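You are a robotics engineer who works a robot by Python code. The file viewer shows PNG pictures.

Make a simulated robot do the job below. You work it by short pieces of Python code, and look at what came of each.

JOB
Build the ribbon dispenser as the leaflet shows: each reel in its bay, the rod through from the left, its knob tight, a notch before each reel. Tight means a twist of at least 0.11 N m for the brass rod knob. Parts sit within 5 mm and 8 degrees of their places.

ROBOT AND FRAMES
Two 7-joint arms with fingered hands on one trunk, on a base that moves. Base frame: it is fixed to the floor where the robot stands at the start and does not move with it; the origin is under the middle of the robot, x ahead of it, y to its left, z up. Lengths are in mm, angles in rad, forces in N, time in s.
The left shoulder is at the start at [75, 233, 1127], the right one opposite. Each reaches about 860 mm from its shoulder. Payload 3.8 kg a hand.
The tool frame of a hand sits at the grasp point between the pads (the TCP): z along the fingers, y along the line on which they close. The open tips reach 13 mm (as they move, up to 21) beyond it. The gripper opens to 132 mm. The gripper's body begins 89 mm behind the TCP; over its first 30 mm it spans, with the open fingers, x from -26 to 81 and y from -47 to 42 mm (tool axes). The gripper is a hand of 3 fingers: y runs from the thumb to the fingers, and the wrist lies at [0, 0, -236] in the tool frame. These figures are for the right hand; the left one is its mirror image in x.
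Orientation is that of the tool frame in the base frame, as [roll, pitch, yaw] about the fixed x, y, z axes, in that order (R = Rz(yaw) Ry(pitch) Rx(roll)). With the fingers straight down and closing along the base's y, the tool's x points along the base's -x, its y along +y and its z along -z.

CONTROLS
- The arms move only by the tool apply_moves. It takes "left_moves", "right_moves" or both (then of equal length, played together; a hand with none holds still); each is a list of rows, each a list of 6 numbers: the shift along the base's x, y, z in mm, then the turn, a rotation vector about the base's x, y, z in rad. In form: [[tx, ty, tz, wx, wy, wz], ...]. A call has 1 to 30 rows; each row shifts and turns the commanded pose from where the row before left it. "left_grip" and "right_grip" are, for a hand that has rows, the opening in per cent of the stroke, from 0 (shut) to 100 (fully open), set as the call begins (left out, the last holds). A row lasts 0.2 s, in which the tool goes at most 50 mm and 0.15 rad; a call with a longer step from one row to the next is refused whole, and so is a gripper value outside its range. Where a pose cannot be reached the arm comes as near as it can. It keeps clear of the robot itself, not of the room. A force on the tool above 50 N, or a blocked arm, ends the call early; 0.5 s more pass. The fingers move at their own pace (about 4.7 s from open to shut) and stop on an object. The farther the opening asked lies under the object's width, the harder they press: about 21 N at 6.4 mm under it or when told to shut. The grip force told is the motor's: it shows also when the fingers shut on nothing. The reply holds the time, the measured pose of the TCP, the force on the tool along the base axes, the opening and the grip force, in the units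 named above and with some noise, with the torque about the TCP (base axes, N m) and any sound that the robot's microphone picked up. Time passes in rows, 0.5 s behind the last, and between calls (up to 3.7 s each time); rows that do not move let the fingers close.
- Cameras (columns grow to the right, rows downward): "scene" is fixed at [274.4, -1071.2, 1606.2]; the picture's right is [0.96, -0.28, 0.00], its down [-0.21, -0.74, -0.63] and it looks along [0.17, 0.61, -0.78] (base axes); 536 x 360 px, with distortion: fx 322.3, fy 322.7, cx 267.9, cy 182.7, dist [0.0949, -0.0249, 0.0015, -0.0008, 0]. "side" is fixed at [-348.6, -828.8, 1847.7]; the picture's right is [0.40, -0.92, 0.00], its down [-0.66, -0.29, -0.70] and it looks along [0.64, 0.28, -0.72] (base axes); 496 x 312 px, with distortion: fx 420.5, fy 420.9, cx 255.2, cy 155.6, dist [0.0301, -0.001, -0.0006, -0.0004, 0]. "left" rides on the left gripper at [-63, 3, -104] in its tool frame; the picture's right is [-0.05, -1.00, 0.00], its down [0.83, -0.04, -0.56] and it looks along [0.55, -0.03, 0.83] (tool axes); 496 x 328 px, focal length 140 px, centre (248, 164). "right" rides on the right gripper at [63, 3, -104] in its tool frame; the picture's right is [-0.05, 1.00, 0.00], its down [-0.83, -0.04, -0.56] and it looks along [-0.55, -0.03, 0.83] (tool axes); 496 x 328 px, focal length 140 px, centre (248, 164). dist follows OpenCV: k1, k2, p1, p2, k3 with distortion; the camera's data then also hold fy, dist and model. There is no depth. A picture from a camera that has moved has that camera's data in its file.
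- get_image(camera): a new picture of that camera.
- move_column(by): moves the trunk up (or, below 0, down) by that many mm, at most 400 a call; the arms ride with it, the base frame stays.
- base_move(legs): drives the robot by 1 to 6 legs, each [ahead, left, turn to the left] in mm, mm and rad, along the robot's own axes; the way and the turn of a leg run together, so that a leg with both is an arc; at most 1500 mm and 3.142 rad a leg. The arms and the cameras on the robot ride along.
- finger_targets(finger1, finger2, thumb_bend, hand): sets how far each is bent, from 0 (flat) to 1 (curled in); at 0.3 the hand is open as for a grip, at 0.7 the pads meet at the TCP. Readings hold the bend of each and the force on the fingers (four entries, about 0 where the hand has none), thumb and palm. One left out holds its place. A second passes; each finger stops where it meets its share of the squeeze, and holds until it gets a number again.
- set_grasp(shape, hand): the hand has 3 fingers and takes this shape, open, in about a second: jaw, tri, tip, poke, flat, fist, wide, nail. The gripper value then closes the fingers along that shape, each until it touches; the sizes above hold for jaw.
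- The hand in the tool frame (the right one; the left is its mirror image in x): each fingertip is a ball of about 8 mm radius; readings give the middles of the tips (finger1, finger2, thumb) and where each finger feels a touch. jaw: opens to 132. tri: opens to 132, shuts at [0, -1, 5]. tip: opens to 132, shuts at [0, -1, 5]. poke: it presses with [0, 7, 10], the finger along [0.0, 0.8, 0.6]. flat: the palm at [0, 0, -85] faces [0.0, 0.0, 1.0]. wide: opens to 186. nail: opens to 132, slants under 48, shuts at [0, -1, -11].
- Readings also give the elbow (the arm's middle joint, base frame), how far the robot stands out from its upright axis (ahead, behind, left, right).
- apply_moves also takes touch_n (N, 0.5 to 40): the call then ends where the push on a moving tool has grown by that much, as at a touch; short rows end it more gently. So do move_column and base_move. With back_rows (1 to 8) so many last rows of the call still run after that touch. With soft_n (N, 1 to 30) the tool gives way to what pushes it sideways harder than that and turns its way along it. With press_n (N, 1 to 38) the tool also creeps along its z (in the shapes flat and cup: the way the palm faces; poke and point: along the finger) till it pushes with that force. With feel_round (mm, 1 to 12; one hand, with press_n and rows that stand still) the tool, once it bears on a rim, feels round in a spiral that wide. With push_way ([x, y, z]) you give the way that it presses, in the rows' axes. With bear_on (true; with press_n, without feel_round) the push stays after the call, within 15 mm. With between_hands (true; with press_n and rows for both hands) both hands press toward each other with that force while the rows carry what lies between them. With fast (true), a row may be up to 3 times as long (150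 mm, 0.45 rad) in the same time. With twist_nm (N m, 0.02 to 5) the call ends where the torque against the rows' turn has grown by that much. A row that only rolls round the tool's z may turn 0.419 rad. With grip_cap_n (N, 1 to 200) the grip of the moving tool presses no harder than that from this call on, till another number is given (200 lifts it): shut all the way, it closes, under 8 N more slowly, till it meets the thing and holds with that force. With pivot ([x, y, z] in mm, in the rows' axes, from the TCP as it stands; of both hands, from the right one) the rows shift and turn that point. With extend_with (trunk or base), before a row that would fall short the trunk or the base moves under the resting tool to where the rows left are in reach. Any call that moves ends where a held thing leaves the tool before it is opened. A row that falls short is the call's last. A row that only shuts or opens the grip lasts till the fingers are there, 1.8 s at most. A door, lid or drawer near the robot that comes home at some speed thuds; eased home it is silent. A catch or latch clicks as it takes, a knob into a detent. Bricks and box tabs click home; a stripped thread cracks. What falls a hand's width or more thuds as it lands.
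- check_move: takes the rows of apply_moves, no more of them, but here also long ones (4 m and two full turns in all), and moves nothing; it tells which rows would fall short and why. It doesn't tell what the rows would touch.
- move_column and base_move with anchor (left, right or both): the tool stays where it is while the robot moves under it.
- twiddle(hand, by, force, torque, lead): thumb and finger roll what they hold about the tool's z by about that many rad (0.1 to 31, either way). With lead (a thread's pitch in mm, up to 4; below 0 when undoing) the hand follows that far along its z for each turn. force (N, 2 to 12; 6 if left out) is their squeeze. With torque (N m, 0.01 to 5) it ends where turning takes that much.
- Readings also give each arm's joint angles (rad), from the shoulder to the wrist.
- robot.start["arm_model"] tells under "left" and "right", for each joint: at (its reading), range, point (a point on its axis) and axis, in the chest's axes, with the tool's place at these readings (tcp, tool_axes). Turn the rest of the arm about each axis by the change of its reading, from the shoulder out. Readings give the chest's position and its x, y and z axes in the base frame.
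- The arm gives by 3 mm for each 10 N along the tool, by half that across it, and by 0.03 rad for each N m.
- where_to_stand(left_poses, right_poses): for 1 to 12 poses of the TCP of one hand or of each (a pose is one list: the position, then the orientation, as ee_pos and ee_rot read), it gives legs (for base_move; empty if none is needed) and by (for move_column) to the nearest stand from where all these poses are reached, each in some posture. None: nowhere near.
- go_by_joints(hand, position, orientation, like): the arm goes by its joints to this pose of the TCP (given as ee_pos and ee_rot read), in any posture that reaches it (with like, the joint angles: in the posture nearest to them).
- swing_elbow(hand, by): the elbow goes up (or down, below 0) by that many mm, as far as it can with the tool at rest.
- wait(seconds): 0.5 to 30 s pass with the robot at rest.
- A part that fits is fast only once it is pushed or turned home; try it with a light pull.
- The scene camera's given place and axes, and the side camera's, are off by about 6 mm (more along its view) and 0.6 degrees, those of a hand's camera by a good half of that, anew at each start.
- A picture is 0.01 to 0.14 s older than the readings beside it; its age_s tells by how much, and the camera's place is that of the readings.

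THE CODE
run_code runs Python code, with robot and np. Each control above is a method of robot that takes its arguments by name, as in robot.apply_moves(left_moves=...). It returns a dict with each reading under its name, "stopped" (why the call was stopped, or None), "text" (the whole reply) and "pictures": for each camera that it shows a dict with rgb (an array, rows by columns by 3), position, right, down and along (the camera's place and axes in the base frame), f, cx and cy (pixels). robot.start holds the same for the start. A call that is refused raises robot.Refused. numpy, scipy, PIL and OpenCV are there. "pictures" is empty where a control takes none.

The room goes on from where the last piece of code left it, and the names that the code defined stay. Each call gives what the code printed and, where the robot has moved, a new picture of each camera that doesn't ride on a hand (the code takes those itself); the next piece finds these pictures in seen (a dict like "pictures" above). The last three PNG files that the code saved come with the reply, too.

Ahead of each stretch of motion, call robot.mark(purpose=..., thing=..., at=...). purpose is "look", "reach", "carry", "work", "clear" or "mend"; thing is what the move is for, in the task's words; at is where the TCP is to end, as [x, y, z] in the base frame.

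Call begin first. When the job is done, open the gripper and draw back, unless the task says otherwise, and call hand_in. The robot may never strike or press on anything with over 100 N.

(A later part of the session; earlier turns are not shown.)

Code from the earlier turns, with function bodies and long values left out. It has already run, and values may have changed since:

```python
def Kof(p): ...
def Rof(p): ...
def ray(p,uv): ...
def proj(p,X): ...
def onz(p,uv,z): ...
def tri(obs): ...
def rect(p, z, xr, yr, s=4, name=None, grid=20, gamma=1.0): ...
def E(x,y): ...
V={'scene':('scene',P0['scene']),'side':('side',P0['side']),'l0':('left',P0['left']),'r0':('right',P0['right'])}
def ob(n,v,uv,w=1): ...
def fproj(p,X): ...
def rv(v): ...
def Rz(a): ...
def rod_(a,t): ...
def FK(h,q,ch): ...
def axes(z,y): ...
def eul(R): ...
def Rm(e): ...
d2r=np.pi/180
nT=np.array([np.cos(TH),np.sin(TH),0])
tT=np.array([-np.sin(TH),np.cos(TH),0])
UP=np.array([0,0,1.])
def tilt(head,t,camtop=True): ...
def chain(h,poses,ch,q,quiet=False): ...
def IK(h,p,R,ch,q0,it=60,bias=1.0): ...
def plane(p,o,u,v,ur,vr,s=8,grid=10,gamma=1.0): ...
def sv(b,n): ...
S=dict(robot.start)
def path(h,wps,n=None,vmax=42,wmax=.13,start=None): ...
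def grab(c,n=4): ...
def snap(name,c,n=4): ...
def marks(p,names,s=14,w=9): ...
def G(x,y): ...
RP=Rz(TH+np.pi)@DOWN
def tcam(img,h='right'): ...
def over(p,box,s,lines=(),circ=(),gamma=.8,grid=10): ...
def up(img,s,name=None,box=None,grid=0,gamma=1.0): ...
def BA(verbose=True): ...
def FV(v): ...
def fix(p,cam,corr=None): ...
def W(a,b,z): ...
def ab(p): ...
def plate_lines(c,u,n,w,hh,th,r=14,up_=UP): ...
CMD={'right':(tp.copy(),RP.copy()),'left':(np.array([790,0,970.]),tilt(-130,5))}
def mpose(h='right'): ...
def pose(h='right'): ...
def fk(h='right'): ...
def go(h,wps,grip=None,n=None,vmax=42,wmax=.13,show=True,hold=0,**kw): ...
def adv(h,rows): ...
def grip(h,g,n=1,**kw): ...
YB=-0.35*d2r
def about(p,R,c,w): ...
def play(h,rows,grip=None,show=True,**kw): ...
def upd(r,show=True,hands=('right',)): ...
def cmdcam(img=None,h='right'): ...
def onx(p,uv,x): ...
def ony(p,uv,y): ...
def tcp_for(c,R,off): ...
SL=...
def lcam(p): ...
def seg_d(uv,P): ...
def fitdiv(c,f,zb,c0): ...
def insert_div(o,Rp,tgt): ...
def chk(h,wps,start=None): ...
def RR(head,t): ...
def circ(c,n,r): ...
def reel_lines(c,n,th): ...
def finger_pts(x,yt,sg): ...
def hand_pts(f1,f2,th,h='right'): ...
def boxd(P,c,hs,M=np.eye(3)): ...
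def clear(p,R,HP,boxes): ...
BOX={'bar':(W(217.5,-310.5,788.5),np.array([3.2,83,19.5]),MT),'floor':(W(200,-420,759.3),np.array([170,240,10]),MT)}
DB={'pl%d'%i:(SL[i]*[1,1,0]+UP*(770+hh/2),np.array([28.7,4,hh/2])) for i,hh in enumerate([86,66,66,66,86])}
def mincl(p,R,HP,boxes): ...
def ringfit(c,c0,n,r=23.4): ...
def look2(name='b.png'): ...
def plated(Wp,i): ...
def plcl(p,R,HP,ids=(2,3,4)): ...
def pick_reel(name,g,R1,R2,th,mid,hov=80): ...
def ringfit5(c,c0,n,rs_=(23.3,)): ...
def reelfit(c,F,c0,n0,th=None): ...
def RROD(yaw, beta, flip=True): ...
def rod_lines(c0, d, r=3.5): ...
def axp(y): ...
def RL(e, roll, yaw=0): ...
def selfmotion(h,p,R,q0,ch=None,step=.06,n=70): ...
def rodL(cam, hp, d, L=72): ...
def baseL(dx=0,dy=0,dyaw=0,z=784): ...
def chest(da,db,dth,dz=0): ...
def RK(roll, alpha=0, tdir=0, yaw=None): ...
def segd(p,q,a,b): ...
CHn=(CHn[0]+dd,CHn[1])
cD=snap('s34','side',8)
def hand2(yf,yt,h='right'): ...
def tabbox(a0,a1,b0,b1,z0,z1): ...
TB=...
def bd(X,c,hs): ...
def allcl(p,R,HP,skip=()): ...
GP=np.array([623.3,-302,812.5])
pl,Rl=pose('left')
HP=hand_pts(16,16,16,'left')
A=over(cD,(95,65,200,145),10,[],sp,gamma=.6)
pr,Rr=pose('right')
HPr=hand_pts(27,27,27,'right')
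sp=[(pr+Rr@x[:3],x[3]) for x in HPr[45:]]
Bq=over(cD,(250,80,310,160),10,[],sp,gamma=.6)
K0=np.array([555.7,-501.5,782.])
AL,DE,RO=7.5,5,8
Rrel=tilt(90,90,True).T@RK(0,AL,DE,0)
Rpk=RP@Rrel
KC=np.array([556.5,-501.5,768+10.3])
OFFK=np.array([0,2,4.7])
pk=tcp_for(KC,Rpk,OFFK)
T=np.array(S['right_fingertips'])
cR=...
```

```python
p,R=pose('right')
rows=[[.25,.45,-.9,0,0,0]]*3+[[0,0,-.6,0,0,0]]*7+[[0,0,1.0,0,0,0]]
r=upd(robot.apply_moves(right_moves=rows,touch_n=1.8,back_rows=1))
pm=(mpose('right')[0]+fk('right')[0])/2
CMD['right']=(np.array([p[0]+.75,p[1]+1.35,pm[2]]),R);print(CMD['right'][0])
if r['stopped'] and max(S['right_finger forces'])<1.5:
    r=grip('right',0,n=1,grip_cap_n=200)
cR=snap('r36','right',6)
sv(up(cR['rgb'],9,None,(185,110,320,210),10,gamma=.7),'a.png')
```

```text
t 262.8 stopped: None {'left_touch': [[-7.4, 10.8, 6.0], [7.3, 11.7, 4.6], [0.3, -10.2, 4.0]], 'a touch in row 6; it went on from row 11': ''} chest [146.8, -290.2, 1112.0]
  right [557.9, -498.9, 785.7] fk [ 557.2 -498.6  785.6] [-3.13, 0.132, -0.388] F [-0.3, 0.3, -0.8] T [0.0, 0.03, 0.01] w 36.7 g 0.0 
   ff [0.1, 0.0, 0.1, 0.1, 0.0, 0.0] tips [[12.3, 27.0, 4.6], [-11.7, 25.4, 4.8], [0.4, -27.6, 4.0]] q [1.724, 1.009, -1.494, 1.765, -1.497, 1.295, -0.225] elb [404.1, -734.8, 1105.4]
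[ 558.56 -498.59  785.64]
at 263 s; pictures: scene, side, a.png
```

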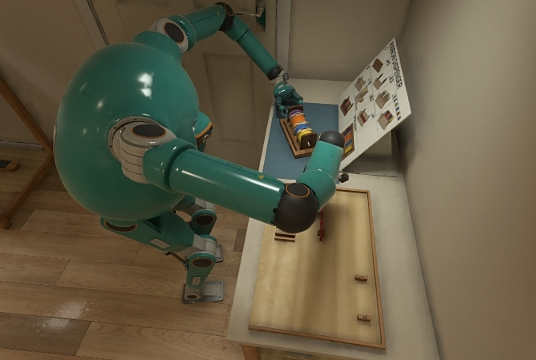

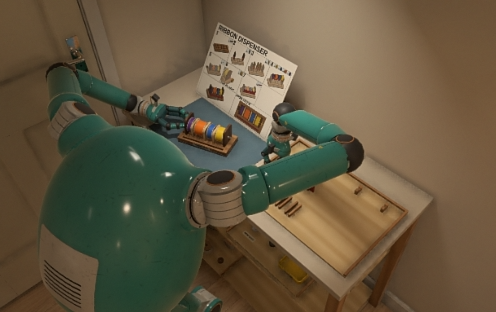

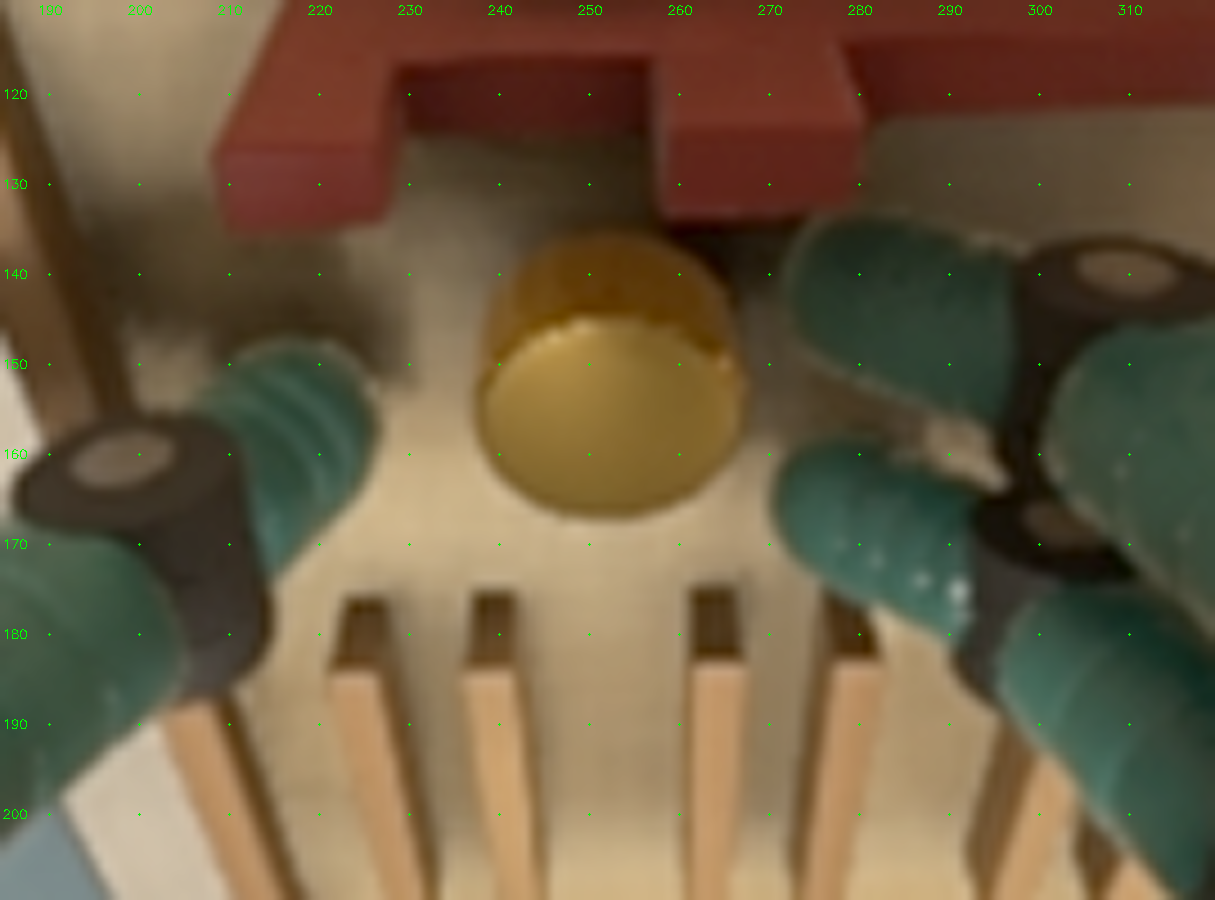

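```python
r=play('right',[[-.2,-.5,-.8,0,0,0],[0,0,-.6,0,0,0]]+[[0]*6]*2,press_n=2.5,push_way=[0,0,-1])
cR=snap('r36','right',6)
A=up(cR['rgb'],6,None,(185,110,320,210),10,gamma=.7)
if S['right_ee_pos'][2]<785.5:
    r=grip('right',0,n=1,grip_cap_n=200)
cR=snap('r37','right',6)
sv(np.hstack([A,up(cR['rgb'],6,None,(185,110,320,210),10,gamma=.7)]),'a.png')
```

```text
t 263.8 stopped: None {'left_mean force': [-0.01, 0.49, -0.5], 'left_touch': [[-7.3, 11.0, 4.9], [7.7, 11.7, 5.1], [-0.4, -10.9, 4.4]], 'right_mean force': [-1.07, -0.76, 4.18], 'right_touch': [[16.4, 26.7, 14.5], None, None]} chest [146.5, -290.2, 1112.0]
  right [558.5, -499.3, 784.4] fk [ 558.  -499.5  784.3] [-3.133, 0.129, -0.39] F [-0.9, 0.1, 4.1] T [-0.13, 0.04, -0.02] w 36.7 g 0.0 
   ff [3.5, 0.0, 0.1, 0.1, 0.0, 0.0] tips [[12.3, 27.0, 4.6], [-11.7, 25.4, 4.8], [0.4, -27.6, 4.0]] q [1.723, 1.007, -1.496, 1.763, -1.503, 1.295, -0.222] elb [407.9, -734.1, 1103.8]
   cmd [ 558.36 -499.09  784.36]
t 266.2 stopped: None {'left_mean force': [0.2, 0.39, -0.3], 'left_touch': [[-7.1, 10.6, 5.4], [8.1, 12.4, 4.9], [0.1, -10.3, 4.2]], 'right_mean force': [-0.96, -2.08, 4.64], 'right_touch': [[10.3, 11.3, 7.0], [-8.2, 12.8, 4.9], [0.3, -10.6, 3.5]]} chest [146.6, -290.3, 1112.0]
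  right [557.1, -499.9, 784.6] fk [ 557.7 -499.8  784.3] [-3.132, 0.129, -0.388] F [-0.2, -2.0, 1.9] T [-0.09, 0.03, -0.04] w 18.3 g 20.6 
   ff [13.1, 10.2, 0.1, 0.0, 18.8, 0.0] tips [[12.0, 16.3, 4.6], [-11.9, 16.7, 5.6], [-0.1, -15.6, 3.2]] q [1.723, 1.007, -1.496, 1.763, -1.503, 1.297, -0.223] elb [409.7, -734.6, 1106.3]
   cmd [ 558.36 -499.09  784.36]
at 266 s; pictures: scene, side, a.png
```

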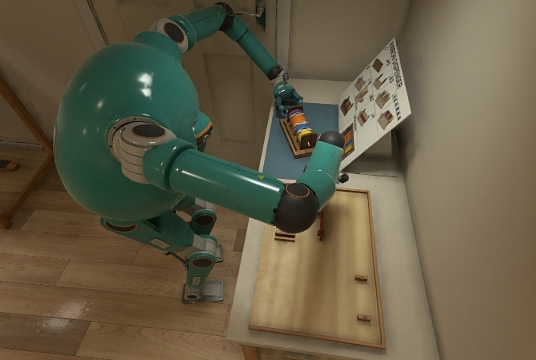

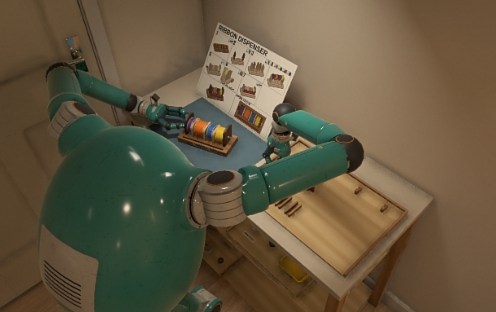

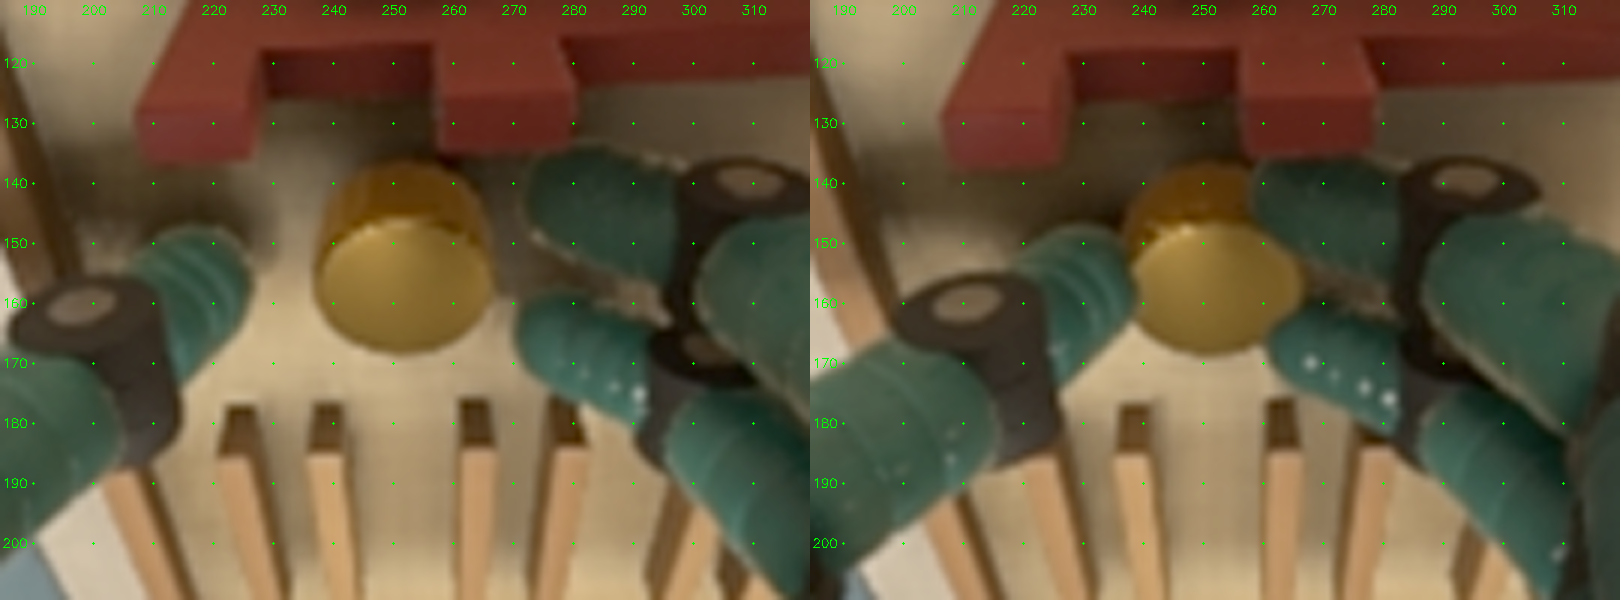

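```python
pm=np.array([557.6,-499.7,784.35]);Rm_=mpose('right')[1]
tc=tcam(V['r37'][1]['rgb'],'right')
KAX=Rm_.T@np.array([0,0,-1.]);KB=Rm_.T@(np.array([556.5,-501.5,768])-pm);print(KB,KAX)
def knobL(KB,KAX): return [circ(KB,KAX,12.4),circ(KB-14.3*KAX,KAX,12.4)]
sv(over(tc,(215,120,290,185),12,knobL(KB,KAX),gamma=.7),'a.png')
YR=-.018
RKf=RK(RO,0,0,YR)@(RP.T@Rm_)
print(RKf@KAX)
TIP=np.array([622.2,-305.3,811.8]);uR=Rz(YR)@np.array([0,1.,0])
ppre=tcp_for(TIP-uR*12,RKf,KB);pend=tcp_for(TIP+uR*13.5,RKf,KB)
HPk=hand2(16.5,16)
print(ppre,allcl(ppre,RKf,HPk),pend,allcl(pend,RKf,HPk))
qR=np.array(S['right_joint angles'])
qF,e,er,ps=IK('right',ppre,RKf,CHn,[1.5,.75,-1.6,1.15,.2,1.05,2.6],9,bias=0);qF,e,er,ps=IK('right',ppre,RKf,CHn,qF,8,bias=0);print(qF,e,er)
Rs=[FK('right',qR+(qF-qR)*s,CHn)[1] for s in(.25,.5,.75,.92)]
p,R=pose('right')
wpsK=[(p+UP*25,R),(p+UP*60,R),(np.array([578,-455,880.]),Rs[0]),(np.array([603,-400,885.]),Rs[1]),(np.array([617,-358,862.]),Rs[2]),(ppre+[0,-6,18],Rs[3]),(ppre,RKf)]
rows=path('right',wpsK,wmax=.14);q=qR.copy()
for i,w in enumerate(rows):
    p=p+np.array(w[:3]);R=rv(w[3:])@R
    q,e,er,ps=IK('right',p,R,CHn,q,8)
    Wp=p+HPk[:,:3]@R.T;A_=np.c_[Wp@nT-525,Wp@tT];near=A_[:,1]+HPk[:,3]>-125
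    if i%2==0 or i==len(rows)-1: print(i,q.round(2),'%.0f'%e,allcl(p,R,HPk),'maxa near leaflet %.0f'%((A_[near,0]+HPk[near,3]).max() if near.any() else 0))
print(len(rows));chk('right',wpsK+[(pend,RKf)])
```

```text
[ 1.77  2.24 16.24] [0.13 0.01 0.99]
[ 0.02  1.   -0.  ]
[ 619.67 -333.61  812.41] {'bar': 2.8, 'rim': 11.2} [ 620.13 -308.11  812.41] {'bar': 2.5, 'pl4': 2.8, 'base': 5.6}
[ 1.5   0.79 -1.64  1.23  0.21  0.95  2.62] 2.8421709430404007e-13 9.669363757434605e-17
0 [ 1.74  1.02 -1.48  1.77 -1.48  1.31 -0.22] 0 {'bar': 10.0, 'hold': 10.9} maxa near leaflet 0
2 [ 1.82  1.05 -1.44  1.77 -1.36  1.41 -0.16] 0 {} maxa near leaflet 0
4 [ 1.83  1.02 -1.43  1.65 -1.22  1.47 -0.  ] 0 {} maxa near leaflet 0
6 [ 1.84  0.97 -1.42  1.53 -1.1   1.5   0.17] 0 {} maxa near leaflet 0
8 [ 1.83  0.94 -1.42  1.43 -0.99  1.5   0.35] 0 {} maxa near leaflet 0
10 [ 1.82  0.89 -1.43  1.32 -0.89  1.52  0.54] 0 {} maxa near leaflet 0
12 [ 1.81  0.84 -1.45  1.21 -0.78  1.54  0.73] 0 {} maxa near leaflet 0
14 [ 1.8   0.8  -1.46  1.12 -0.68  1.54  0.93] 0 {} maxa near leaflet 0
16 [ 1.78  0.79 -1.48  1.09 -0.59  1.49  1.15] 0 {} maxa near leaflet 192
18 [ 1.75  0.76 -1.49  1.04 -0.49  1.48  1.35] 0 {} maxa near leaflet 224
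20 [ 1.72  0.74 -1.51  1.   -0.39  1.46  1.56] 0 {} maxa near leaflet 250
22 [ 1.69  0.74 -1.53  1.01 -0.3   1.39  1.76] 0 {} maxa near leaflet 263
24 [ 1.66  0.76 -1.55  1.07 -0.21  1.29  1.97] 0 {} maxa near leaflet 265
26 [ 1.62  0.76 -1.57  1.09 -0.12  1.22  2.15] 0 {} maxa near leaflet 266
28 [ 1.58  0.77 -1.59  1.13 -0.02  1.14  2.32] 0 {} maxa near leaflet 261
30 [ 1.54  0.78 -1.61  1.18  0.08  1.04  2.48] 0 {} maxa near leaflet 253
32 [ 1.49  0.79 -1.62  1.22  0.17  0.96  2.61] 0 {'bar': 6.1} maxa near leaflet 247
33 [ 1.49  0.79 -1.62  1.23  0.19  0.95  2.64] 0 {'bar': 2.8, 'rim': 11.2} maxa near leaflet 245
34
every row is in reach
at 266 s; pictures: scene, side, a.png
```

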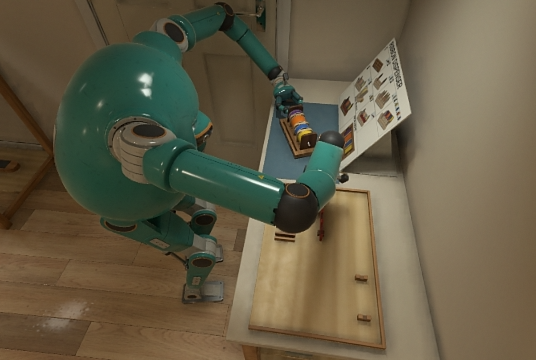

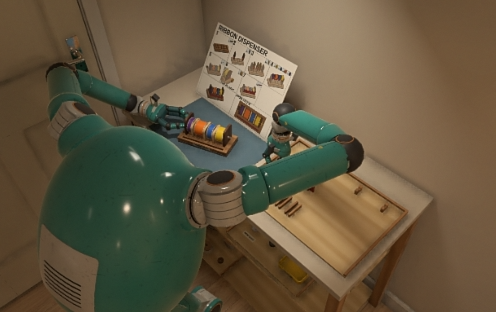

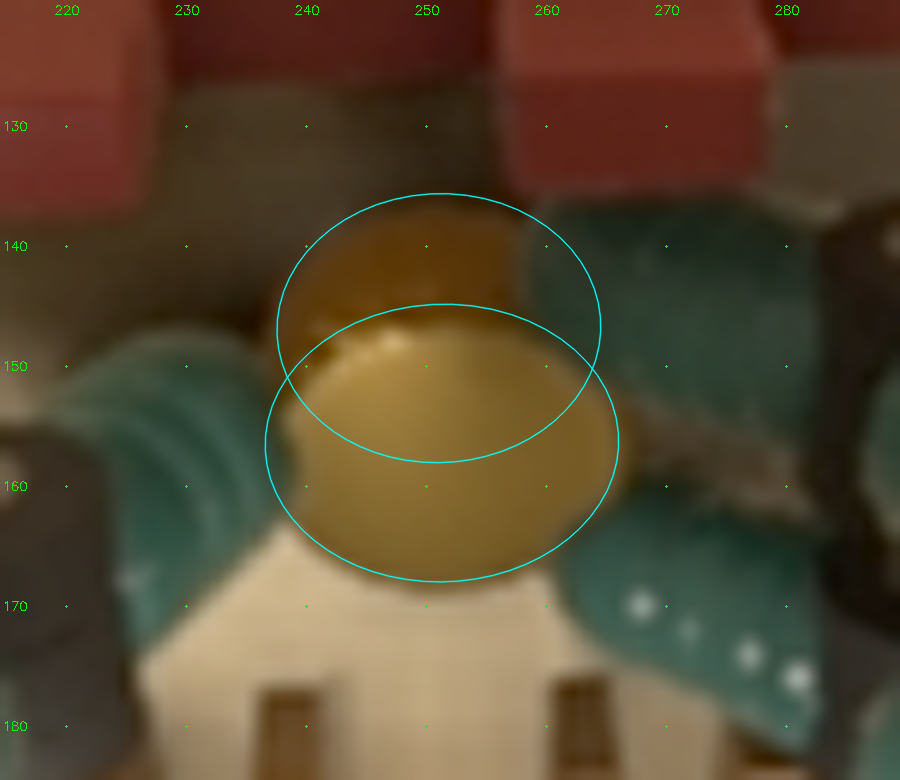

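```python
KB=np.array([.7,2.2,16.3]);RO=13
Rrel=RP.T@Rm_
RKf=RK(RO,1,60,YR)@Rrel
ppre=tcp_for(TIP-uR*10,RKf,KB);pend=tcp_for(TIP+uR*13.5,RKf,KB)
print(allcl(ppre,RKf,HPk),allcl(pend,RKf,HPk))
robot.mark(purpose='carry',thing='brass rod knob',at=ppre.round().tolist())
p,R=pose('right')
r=go('right',[(p+UP*50,R)],vmax=18)
if S['right_grasp_force']>15 and S['right_width']>16:
    wpsK=[(np.array([575,-460,878.]),Rs[0]),(np.array([603,-400,885.]),Rs[1]),(np.array([617,-358,865.]),Rs[2]),(ppre+[0,-3,12],RKf)]
    rows=path('right',wpsK,wmax=.15);print(len(rows))
    p,R=pose('right');worst=99
    for w in rows:
        p=p+np.array(w[:3]);R=rv(w[3:])@R;c_=allcl(p,R,HPk);worst=min([worst]+list(c_.values()))
    print(worst)
    if worst>6 and chk('right',wpsK): r=play('right',rows)
cR=snap('r38','right',6)
sv(up(cR['rgb'],3,gamma=.8),'a.png')
```

```text
{'bar': 7.9} {'bar': 7.6, 'pl4': 2.4, 'base': 5.4}
t 267.5 stopped: None {'left_touch': [[-6.6, 10.9, 5.6], [8.4, 12.9, 4.5], [0.7, -9.6, 3.7]], 'right_touch': [[7.8, 11.4, 4.9], [-7.9, 13.6, 5.0], [0.2, -9.2, 3.8]]} chest [146.8, -290.3, 1112.0]
  right [555.8, -499.1, 833.1] fk [ 557.2 -498.3  833.7] [-3.126, 0.131, -0.387] F [-0.2, -0.1, -0.3] T [0.02, -0.01, 0.02] w 17.4 g 21.0 
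   ff [10.9, 10.1, 0.1, 0.1, 18.9, 0.2] tips [[12.0, 16.3, 4.6], [-11.9, 16.7, 5.6], [-0.1, -15.6, 3.2]] q [1.789, 1.052, -1.445, 1.805, -1.431, 1.372, -0.215] elb [401.5, -740.5, 1129.0]
   cmd [ 558.36 -499.09  834.36]
32
99
every row is in reach
t 274.0 stopped: None {'left_touch': [[-7.1, 11.8, 4.4], [8.5, 11.5, 4.8], [0.1, -10.5, 4.2]], 'right_touch': [[7.2, 12.0, 4.6], [-7.8, 12.7, 5.0], [0.6, -9.9, 4.1]]} chest [146.8, -290.3, 1111.9]
  right [619.7, -337.4, 831.4] fk [ 619.  -336.2  831.3] [-2.638, -1.41, 1.142] F [0.0, 0.9, -0.6] T [0.0, 0.03, 0.0] w 17.4 g 21.0 
   ff [10.8, 11.2, 0.0, 0.0, 19.1, 0.1] tips [[12.0, 16.3, 4.6], [-11.9, 16.7, 5.6], [0.0, -15.8, 4.0]] q [1.536, 0.789, -1.62, 1.201, 0.129, 1.026, 2.651] elb [421.7, -695.5, 1022.4]
t 274.7 stopped: None {'left_touch': [[-6.7, 10.8, 4.7], [8.4, 12.1, 5.4], [0.0, -10.7, 3.8]], 'right_touch': [[7.7, 11.7, 5.7], [-7.5, 12.6, 5.5], [-0.6, -10.5, 4.2]]} chest [146.9, -290.3, 1111.9]
  right [619.3, -334.3, 824.1] fk [ 619.4 -334.3  825.6] [-2.113, -1.315, 0.562] F [0.1, 0.5, -0.3] T [-0.02, 0.04, -0.01] w 17.4 g 21.3 
   ff [11.0, 11.3, 0.1, 0.1, 19.2, 0.0] tips [[12.0, 16.3, 4.6], [-11.9, 16.7, 5.6], [0.0, -15.8, 4.0]] q [1.522, 0.803, -1.632, 1.244, 0.183, 0.963, 2.747] elb [415.0, -701.0, 1023.6]
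   cmd [ 620.29 -334.55  825.76]
at 275 s; pictures: scene, side, a.png
```

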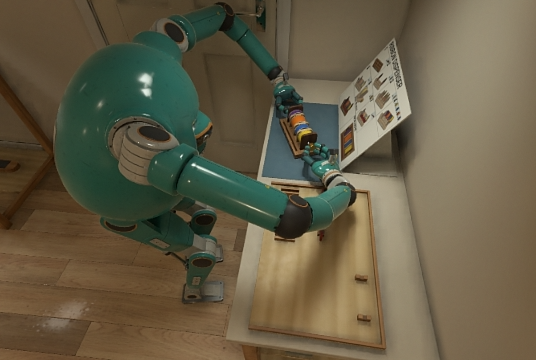

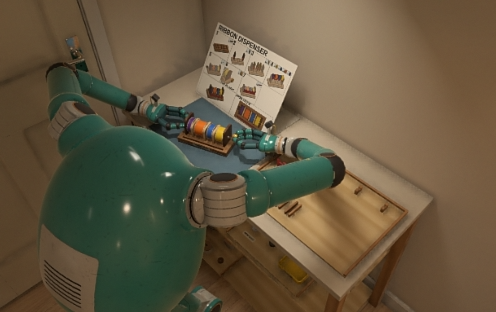

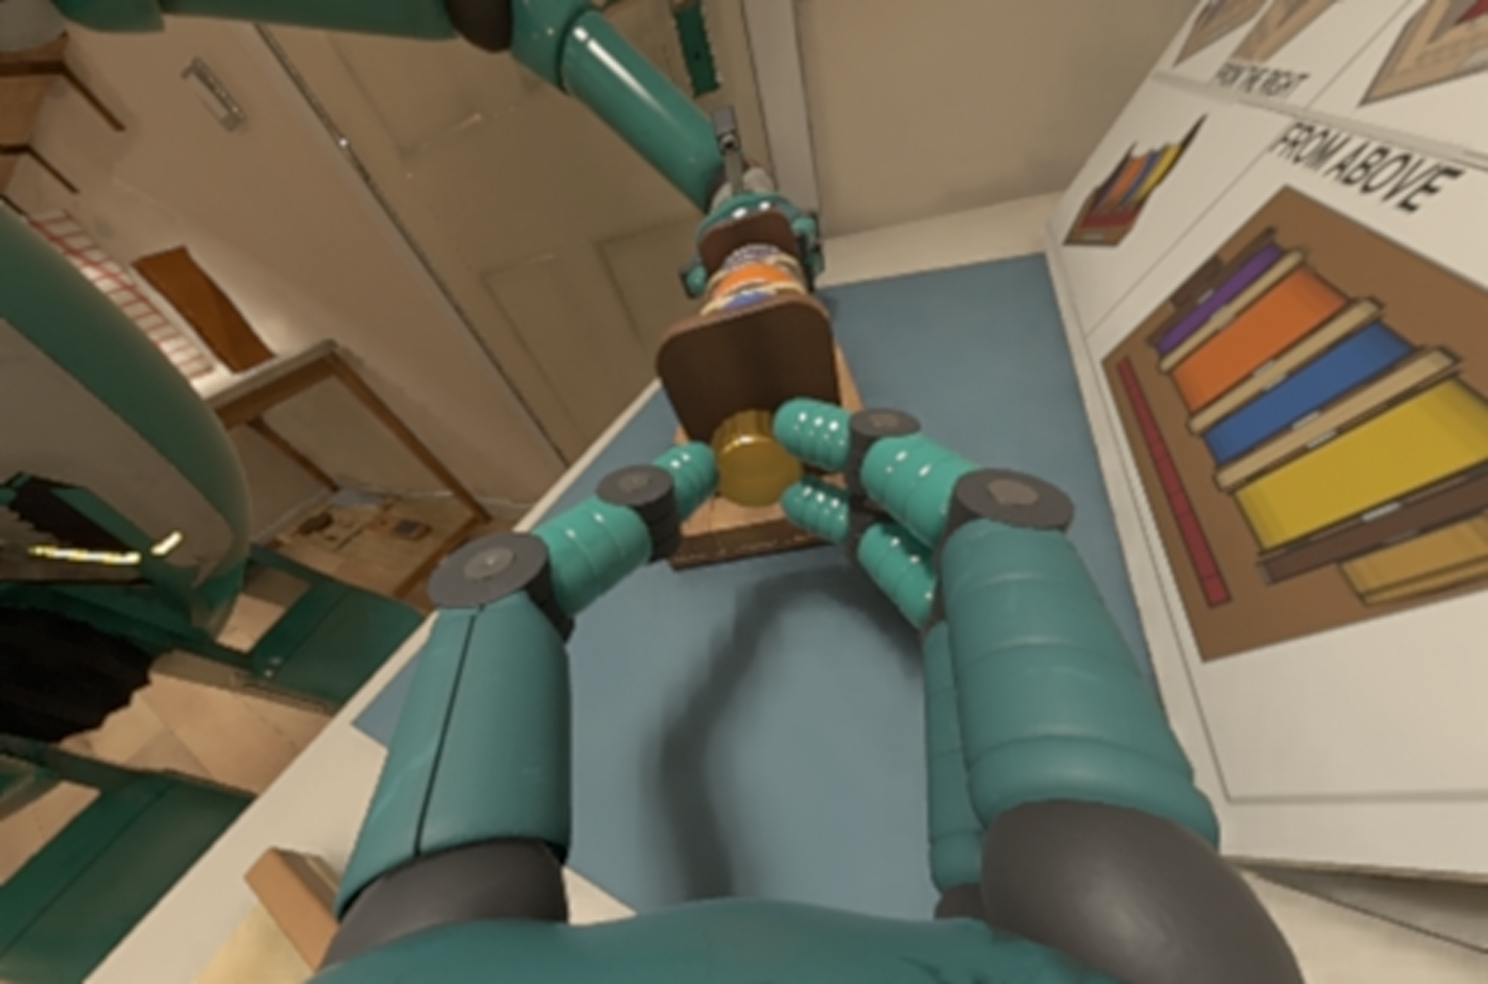

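```python
r=go('right',[(ppre+np.array([.8,0,0]),RKf)],vmax=4,touch_n=3)
cR=snap('r39','right',8);cD=snap('s39','side',8);cS=snap('c39','scene',8)
def kW():
    p=(mpose('right')[0]+fk('right')[0])/2;R=mpose('right')[1];return p+R@KB,R@KAX
kb,ka=kW();print(kb,ka,TIP)
def tipL(cam):
    u=np.cross(uR,cam['position']-TIP);u/=np.linalg.norm(u)
    return [[TIP+u*2.5*s,TIP+uR*3+u*3.6*s,TIP+uR*13+u*3.6*s] for s in(-1,1)]+[circ(TIP,uR,2.5)]
PLr=plate_lines(SL[4],Rz(YB)@[1,0,0],Rz(YB)@[0,1,0],57.4,72,8)[:1]
A=over(cR,(205,75,300,185),8,knobL(kb,ka)+tipL(cR)+PLr,gamma=.6)
sv(np.hstack([A,up(cR['rgb'],8,None,(205,75,300,185),10,gamma=.6)]),'a.png')
sv(np.hstack([over(cD,(215,118,260,158),18,knobL(kb,ka)+tipL(cD),gamma=.7),over(cS,(292,128,337,168),18,knobL(kb,ka)+tipL(cS),gamma=.7)]),'b.png')
```

```text
t 276.1 stopped: None {'left_touch': [[-7.2, 10.6, 4.9], [7.7, 11.2, 4.4], [0.1, -9.3, 4.4]], 'right_touch': [[8.1, 12.0, 4.4], [-9.4, 13.3, 4.6], [1.4, -9.7, 3.6]]} chest [146.9, -290.3, 1111.9]
  right [620.6, -332.5, 812.3] fk [ 620.3 -332.9  813. ] [-2.117, -1.313, 0.561] F [-0.9, -0.9, -0.6] T [0.01, 0.0, -0.01] w 17.4 g 21.4 
   ff [11.1, 11.5, 0.1, 0.1, 19.2, 0.1] tips [[12.0, 16.3, 4.6], [-11.9, 16.7, 5.6], [0.0, -15.8, 4.0]] q [1.503, 0.773, -1.632, 1.197, 0.18, 0.983, 2.733] elb [414.3, -695.9, 1013.6]
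   cmd [ 621.09 -331.55  813.76]
[ 622.27 -316.44  810.69] [ 0.01  1.   -0.01] [ 622.2 -305.3  811.8]
at 276 s; pictures: scene, side, a.png, b.png
```

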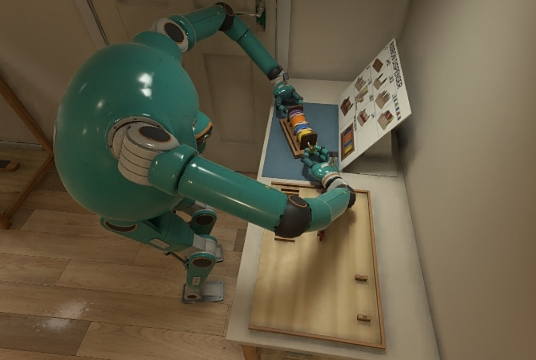

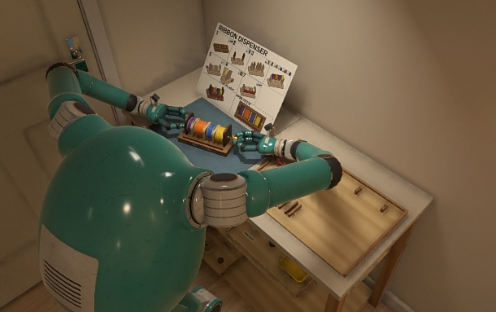

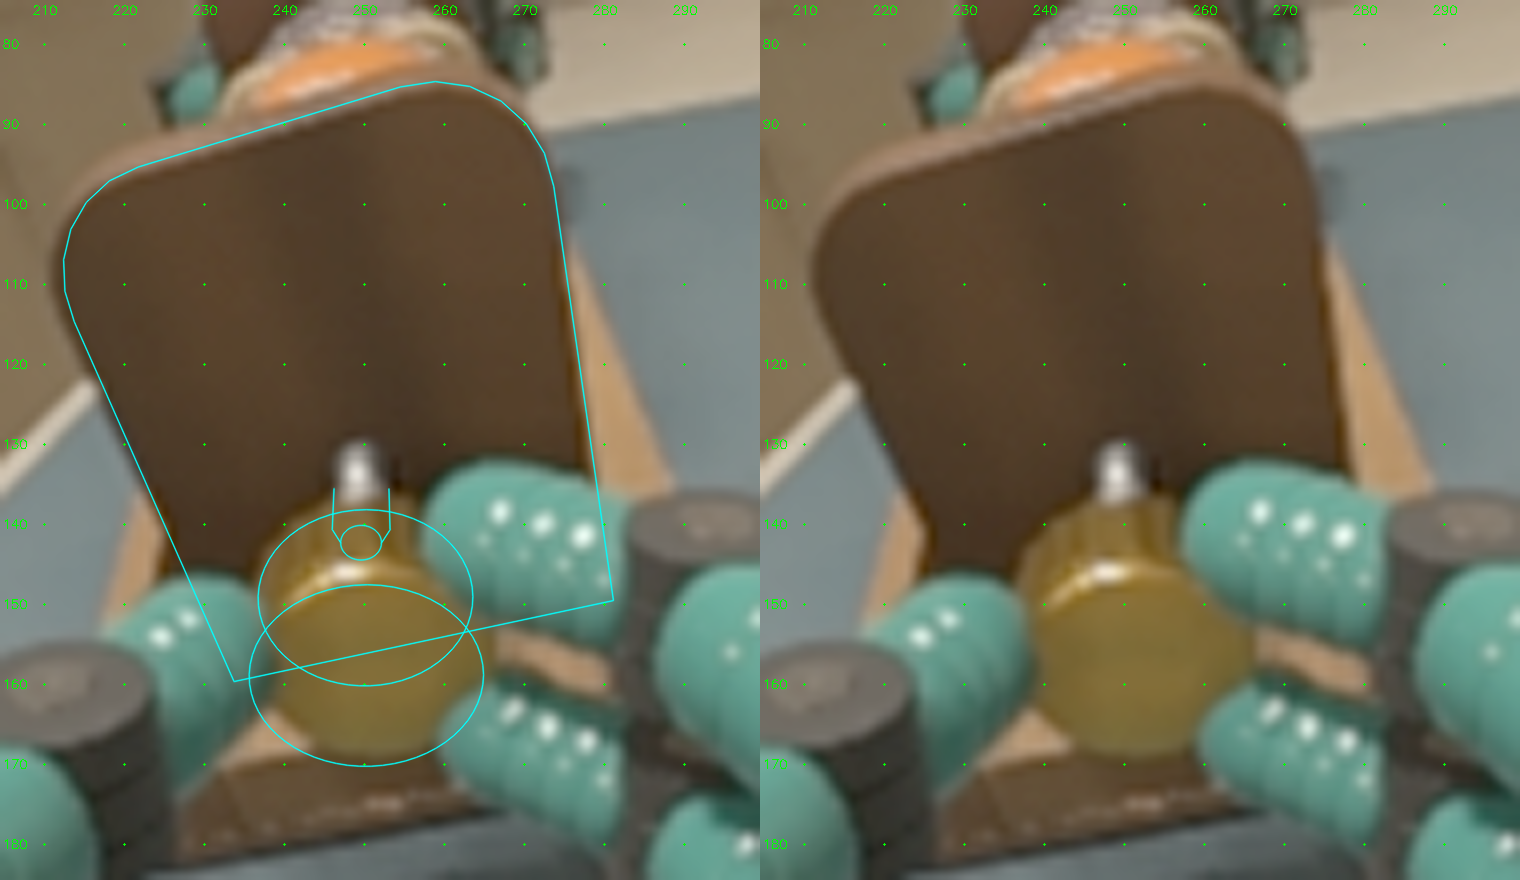

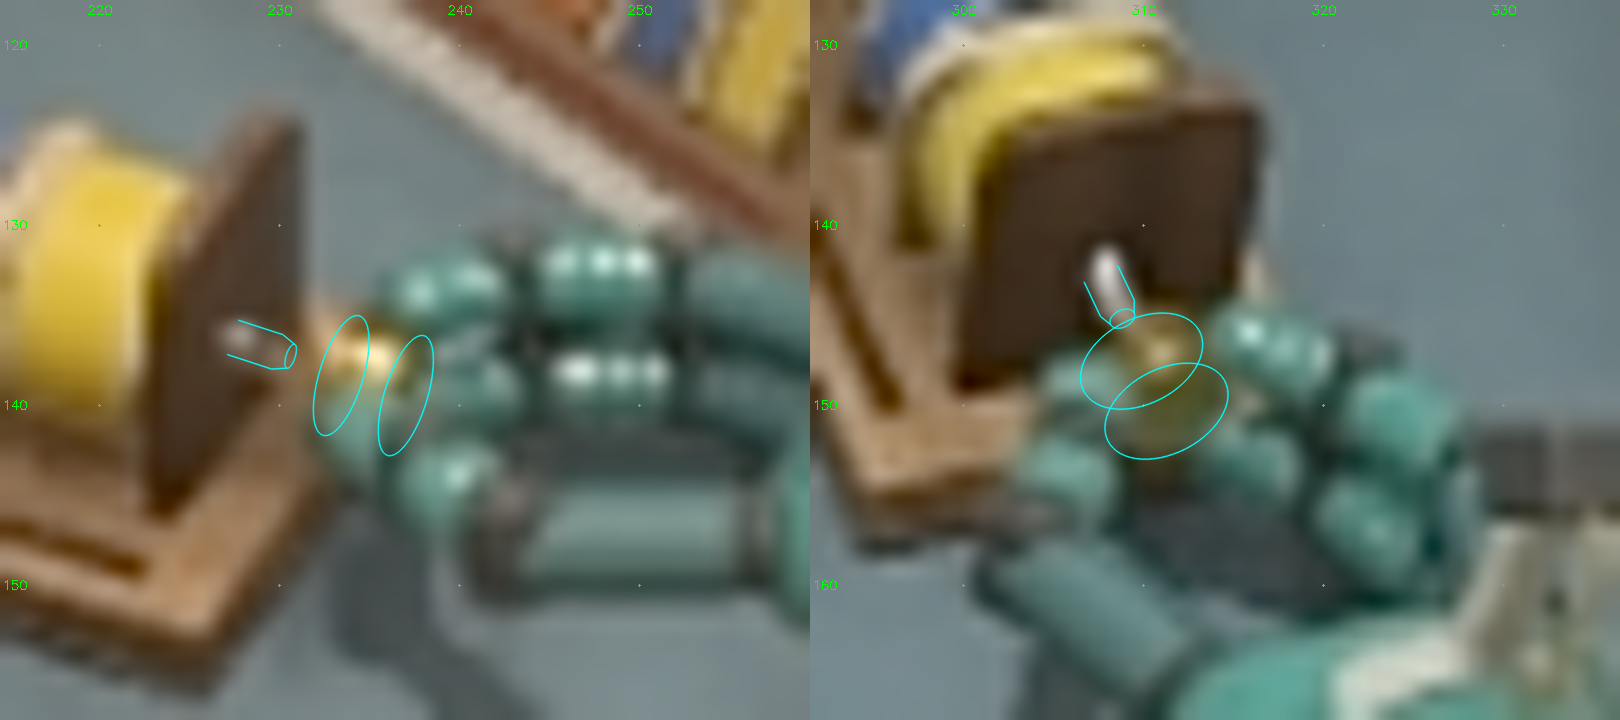

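```python
r=grip('left',0,n=1,grip_cap_n=200)
p,R=pose('right')
p1=p+np.array([-1.5,3,.8])
robot.mark(purpose='carry',thing='brass rod knob',at=(p1+uR*12).round().tolist())
r=go('right',[(p1,R),(p1+uR*19,R)],vmax=1.1,touch_n=2.2)
def view3(n):
    cR=snap('r%d'%n,'right',6);cD=snap('s%d'%n,'side',6);cS=snap('c%d'%n,'scene',6);cL=snap('l%d'%n,'left',4)
    sv(np.vstack([np.hstack([up(cR['rgb'],8,None,(200,95,300,185),10,gamma=.6),up(cL['rgb'],8,None,(195,95,295,185),10,gamma=.6)]),
      np.hstack([up(cD['rgb'],10,None,(175,105,255,160),10,gamma=.7),up(cS['rgb'],10,None,(270,112,350,167),10,gamma=.7)])]),'a.png')
view3(40);print(kW())
```

```text
t 276.7 stopped: None {'left_mean force': [-0.22, 0.67, -0.25], 'left_touch': [[-7.6, 11.2, 5.0], [7.9, 12.5, 5.2], [0.2, -8.9, 4.1]], 'right_mean force': [0.16, 0.11, -0.78], 'right_touch': [[8.4, 11.8, 4.6], [-9.2, 12.4, 4.4], [0.4, -10.0, 4.2]]} chest [146.8, -290.3, 1111.9]
  left [624.0, -114.0, 815.3] fk [ 623.3 -113.4  813.4] [3.105, 1.482, 1.556] F [0.0, 1.0, 0.5] T [0.02, 0.01, 0.03] w 15.2 g 14.4 
   ff [7.6, 9.6, 0.1, 0.0, 14.4, 0.0] tips [[-12.2, 14.0, 5.0], [11.9, 15.8, 5.1], [0.1, -15.1, 4.0]] q [1.216, 1.349, -1.62, 1.386, 0.386, 1.187, 2.251] elb [426.9, 181.9, 1054.5]
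   cmd [ 623.72 -113.87  813.05]
t 281.2 stopped: stopped in row 20 (right hand): the force on the tool changed by as much as was asked; the commanded pose now lies on the row's line, as far along as the tool got {'left_touch': [[-7.3, 11.3, 5.1], [7.6, 12.1, 5.0], [0.0, -8.9, 4.8]], 'right_touch': [[7.9, 12.3, 5.2], [-9.5, 13.0, 5.2], [0.0, -10.6, 3.5]]} chest [146.8, -290.3, 1111.9]
  right [619.6, -313.4, 812.5] fk [ 619.8 -314.6  813.2] [-2.119, -1.313, 0.564] F [0.8, -0.2, -0.1] T [0.01, -0.02, -0.03] w 17.5 g 20.9 
   ff [11.3, 12.4, 0.1, 0.0, 19.0, 0.0] tips [[12.0, 16.3, 4.6], [-12.4, 16.8, 4.1], [0.0, -15.8, 4.0]] q [1.508, 0.749, -1.627, 1.215, 0.183, 0.935, 2.733] elb [417.5, -685.9, 1010.0]
   cmd [ 619.76 -313.99  814.56]
(array([ 621.5 , -297.75,  810.9 ]), array([ 0.01,  1.  , -0.01]))
at 281 s; pictures: scene, side, a.png
```

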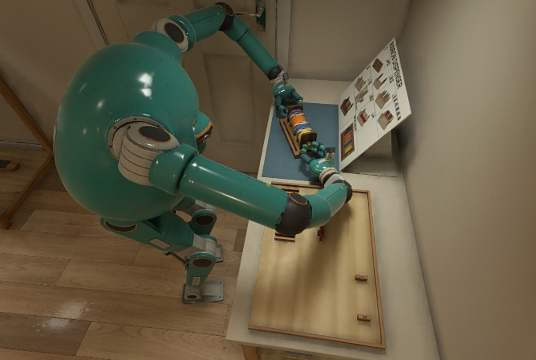

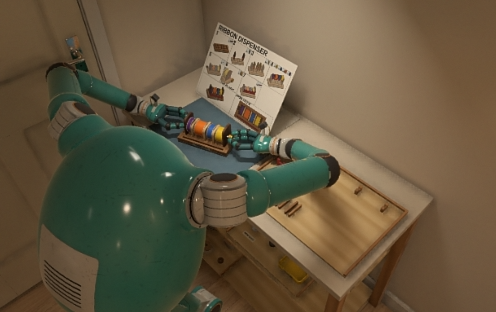

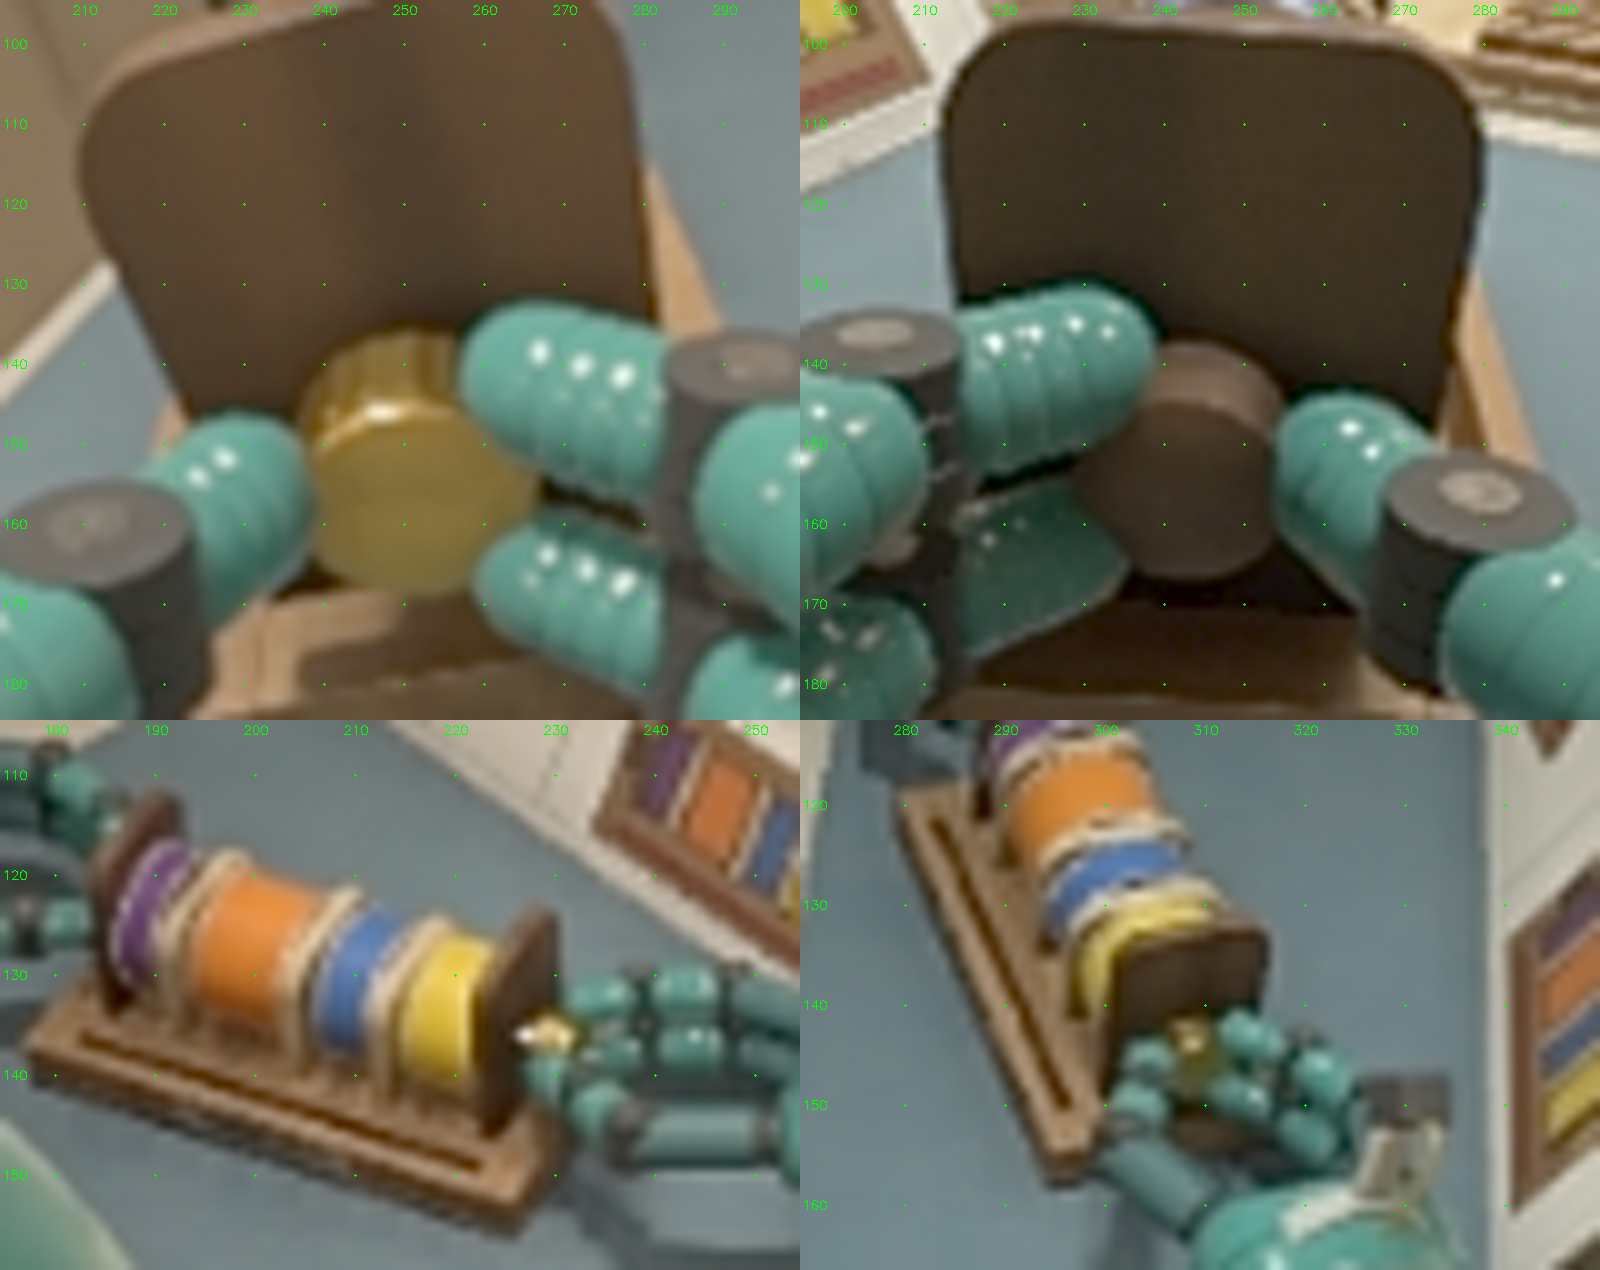

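```python
r=upd(robot.wait(seconds=.5),True,('left','right'))
pL0,RL0=pose('left')
HOFF=np.array([.9,1.9,4.7]);HC=pL0+RL0@HOFF;print(HC)
for a_ in(-30,-25,-20,-15,0,30,35,40,45,50):
    p,R=about(pL0+[0,0,.3],RL0,HC,-uR*a_*d2r)
    print(a_,allcl(p,R,hand2(15.5,15.3,'left'),('pl0',)),allcl(p,R,hand2(20,20,'left'),('pl0',)))
print(S['left joints allow a turn about the tool\'s z of'] if 'left joints allow a turn about the tool\'s z of' in S else '')
```

```text
t 281.7 stopped: None {'left_mean force': [-0.82, 0.17, -0.46], 'left_touch': [[-7.5, 10.9, 6.0], [7.9, 11.6, 5.0], [-0.5, -8.8, 3.8]], 'right_mean force': [0.43, -0.45, -0.34], 'right_touch': [[7.7, 12.5, 4.9], [-8.1, 12.7, 5.8], [-0.2, -10.1, 3.7]]} chest [146.8, -290.3, 1111.9]
  left [624.4, -112.4, 813.5] fk [ 623.4 -112.9  813.7] [3.102, 1.483, 1.555] F [-0.3, 0.5, -0.2] T [0.01, -0.02, -0.01] w 15.4 g 15.1 
   ff [7.1, 9.7, 0.0, 0.0, 13.6, 0.0] tips [[-12.2, 14.0, 5.0], [11.9, 15.8, 5.1], [-0.1, -16.4, 4.1]] q [1.216, 1.349, -1.62, 1.384, 0.386, 1.19, 2.251] elb [426.9, 181.9, 1054.5]
  right [619.6, -313.6, 812.5] fk [ 619.4 -314.6  813.5] [-2.119, -1.313, 0.564] F [0.6, 0.7, 0.1] T [-0.05, 0.0, -0.07] w 17.5 g 21.2 
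   ff [11.3, 12.3, 0.1, 0.0, 18.9, 0.0] tips [[12.0, 16.3, 4.6], [-12.4, 16.8, 4.1], [0.0, -15.8, 4.0]] q [1.508, 0.749, -1.627, 1.215, 0.183, 0.937, 2.733] elb [417.5, -685.9, 1010.0]
[ 625.71 -118.43  811.73]
-30 {'mat': 10.4, 'base': 0.3} {'mat': 9.2, 'base': -1.4}
-25 {'base': 1.5} {'base': 0.0}
-20 {'base': 2.3} {'base': 1.6}
-15 {'base': 3.5} {'base': 2.7}
0 {'base': 8.9} {'base': 8.9}
30 {'base': 3.5} {'base': 1.5}
35 {'base': 1.3} {'base': -0.6}
40 {'base': -0.6} {'base': -0.7}
45 {'mat': 9.1, 'base': -0.6} {'mat': 8.7, 'base': -1.9}
50 {'mat': 5.4, 'base': -0.7} {'mat': 4.3, 'base': -3.4}
[6.109, -0.873]
at 282 s; pictures: scene, side
```

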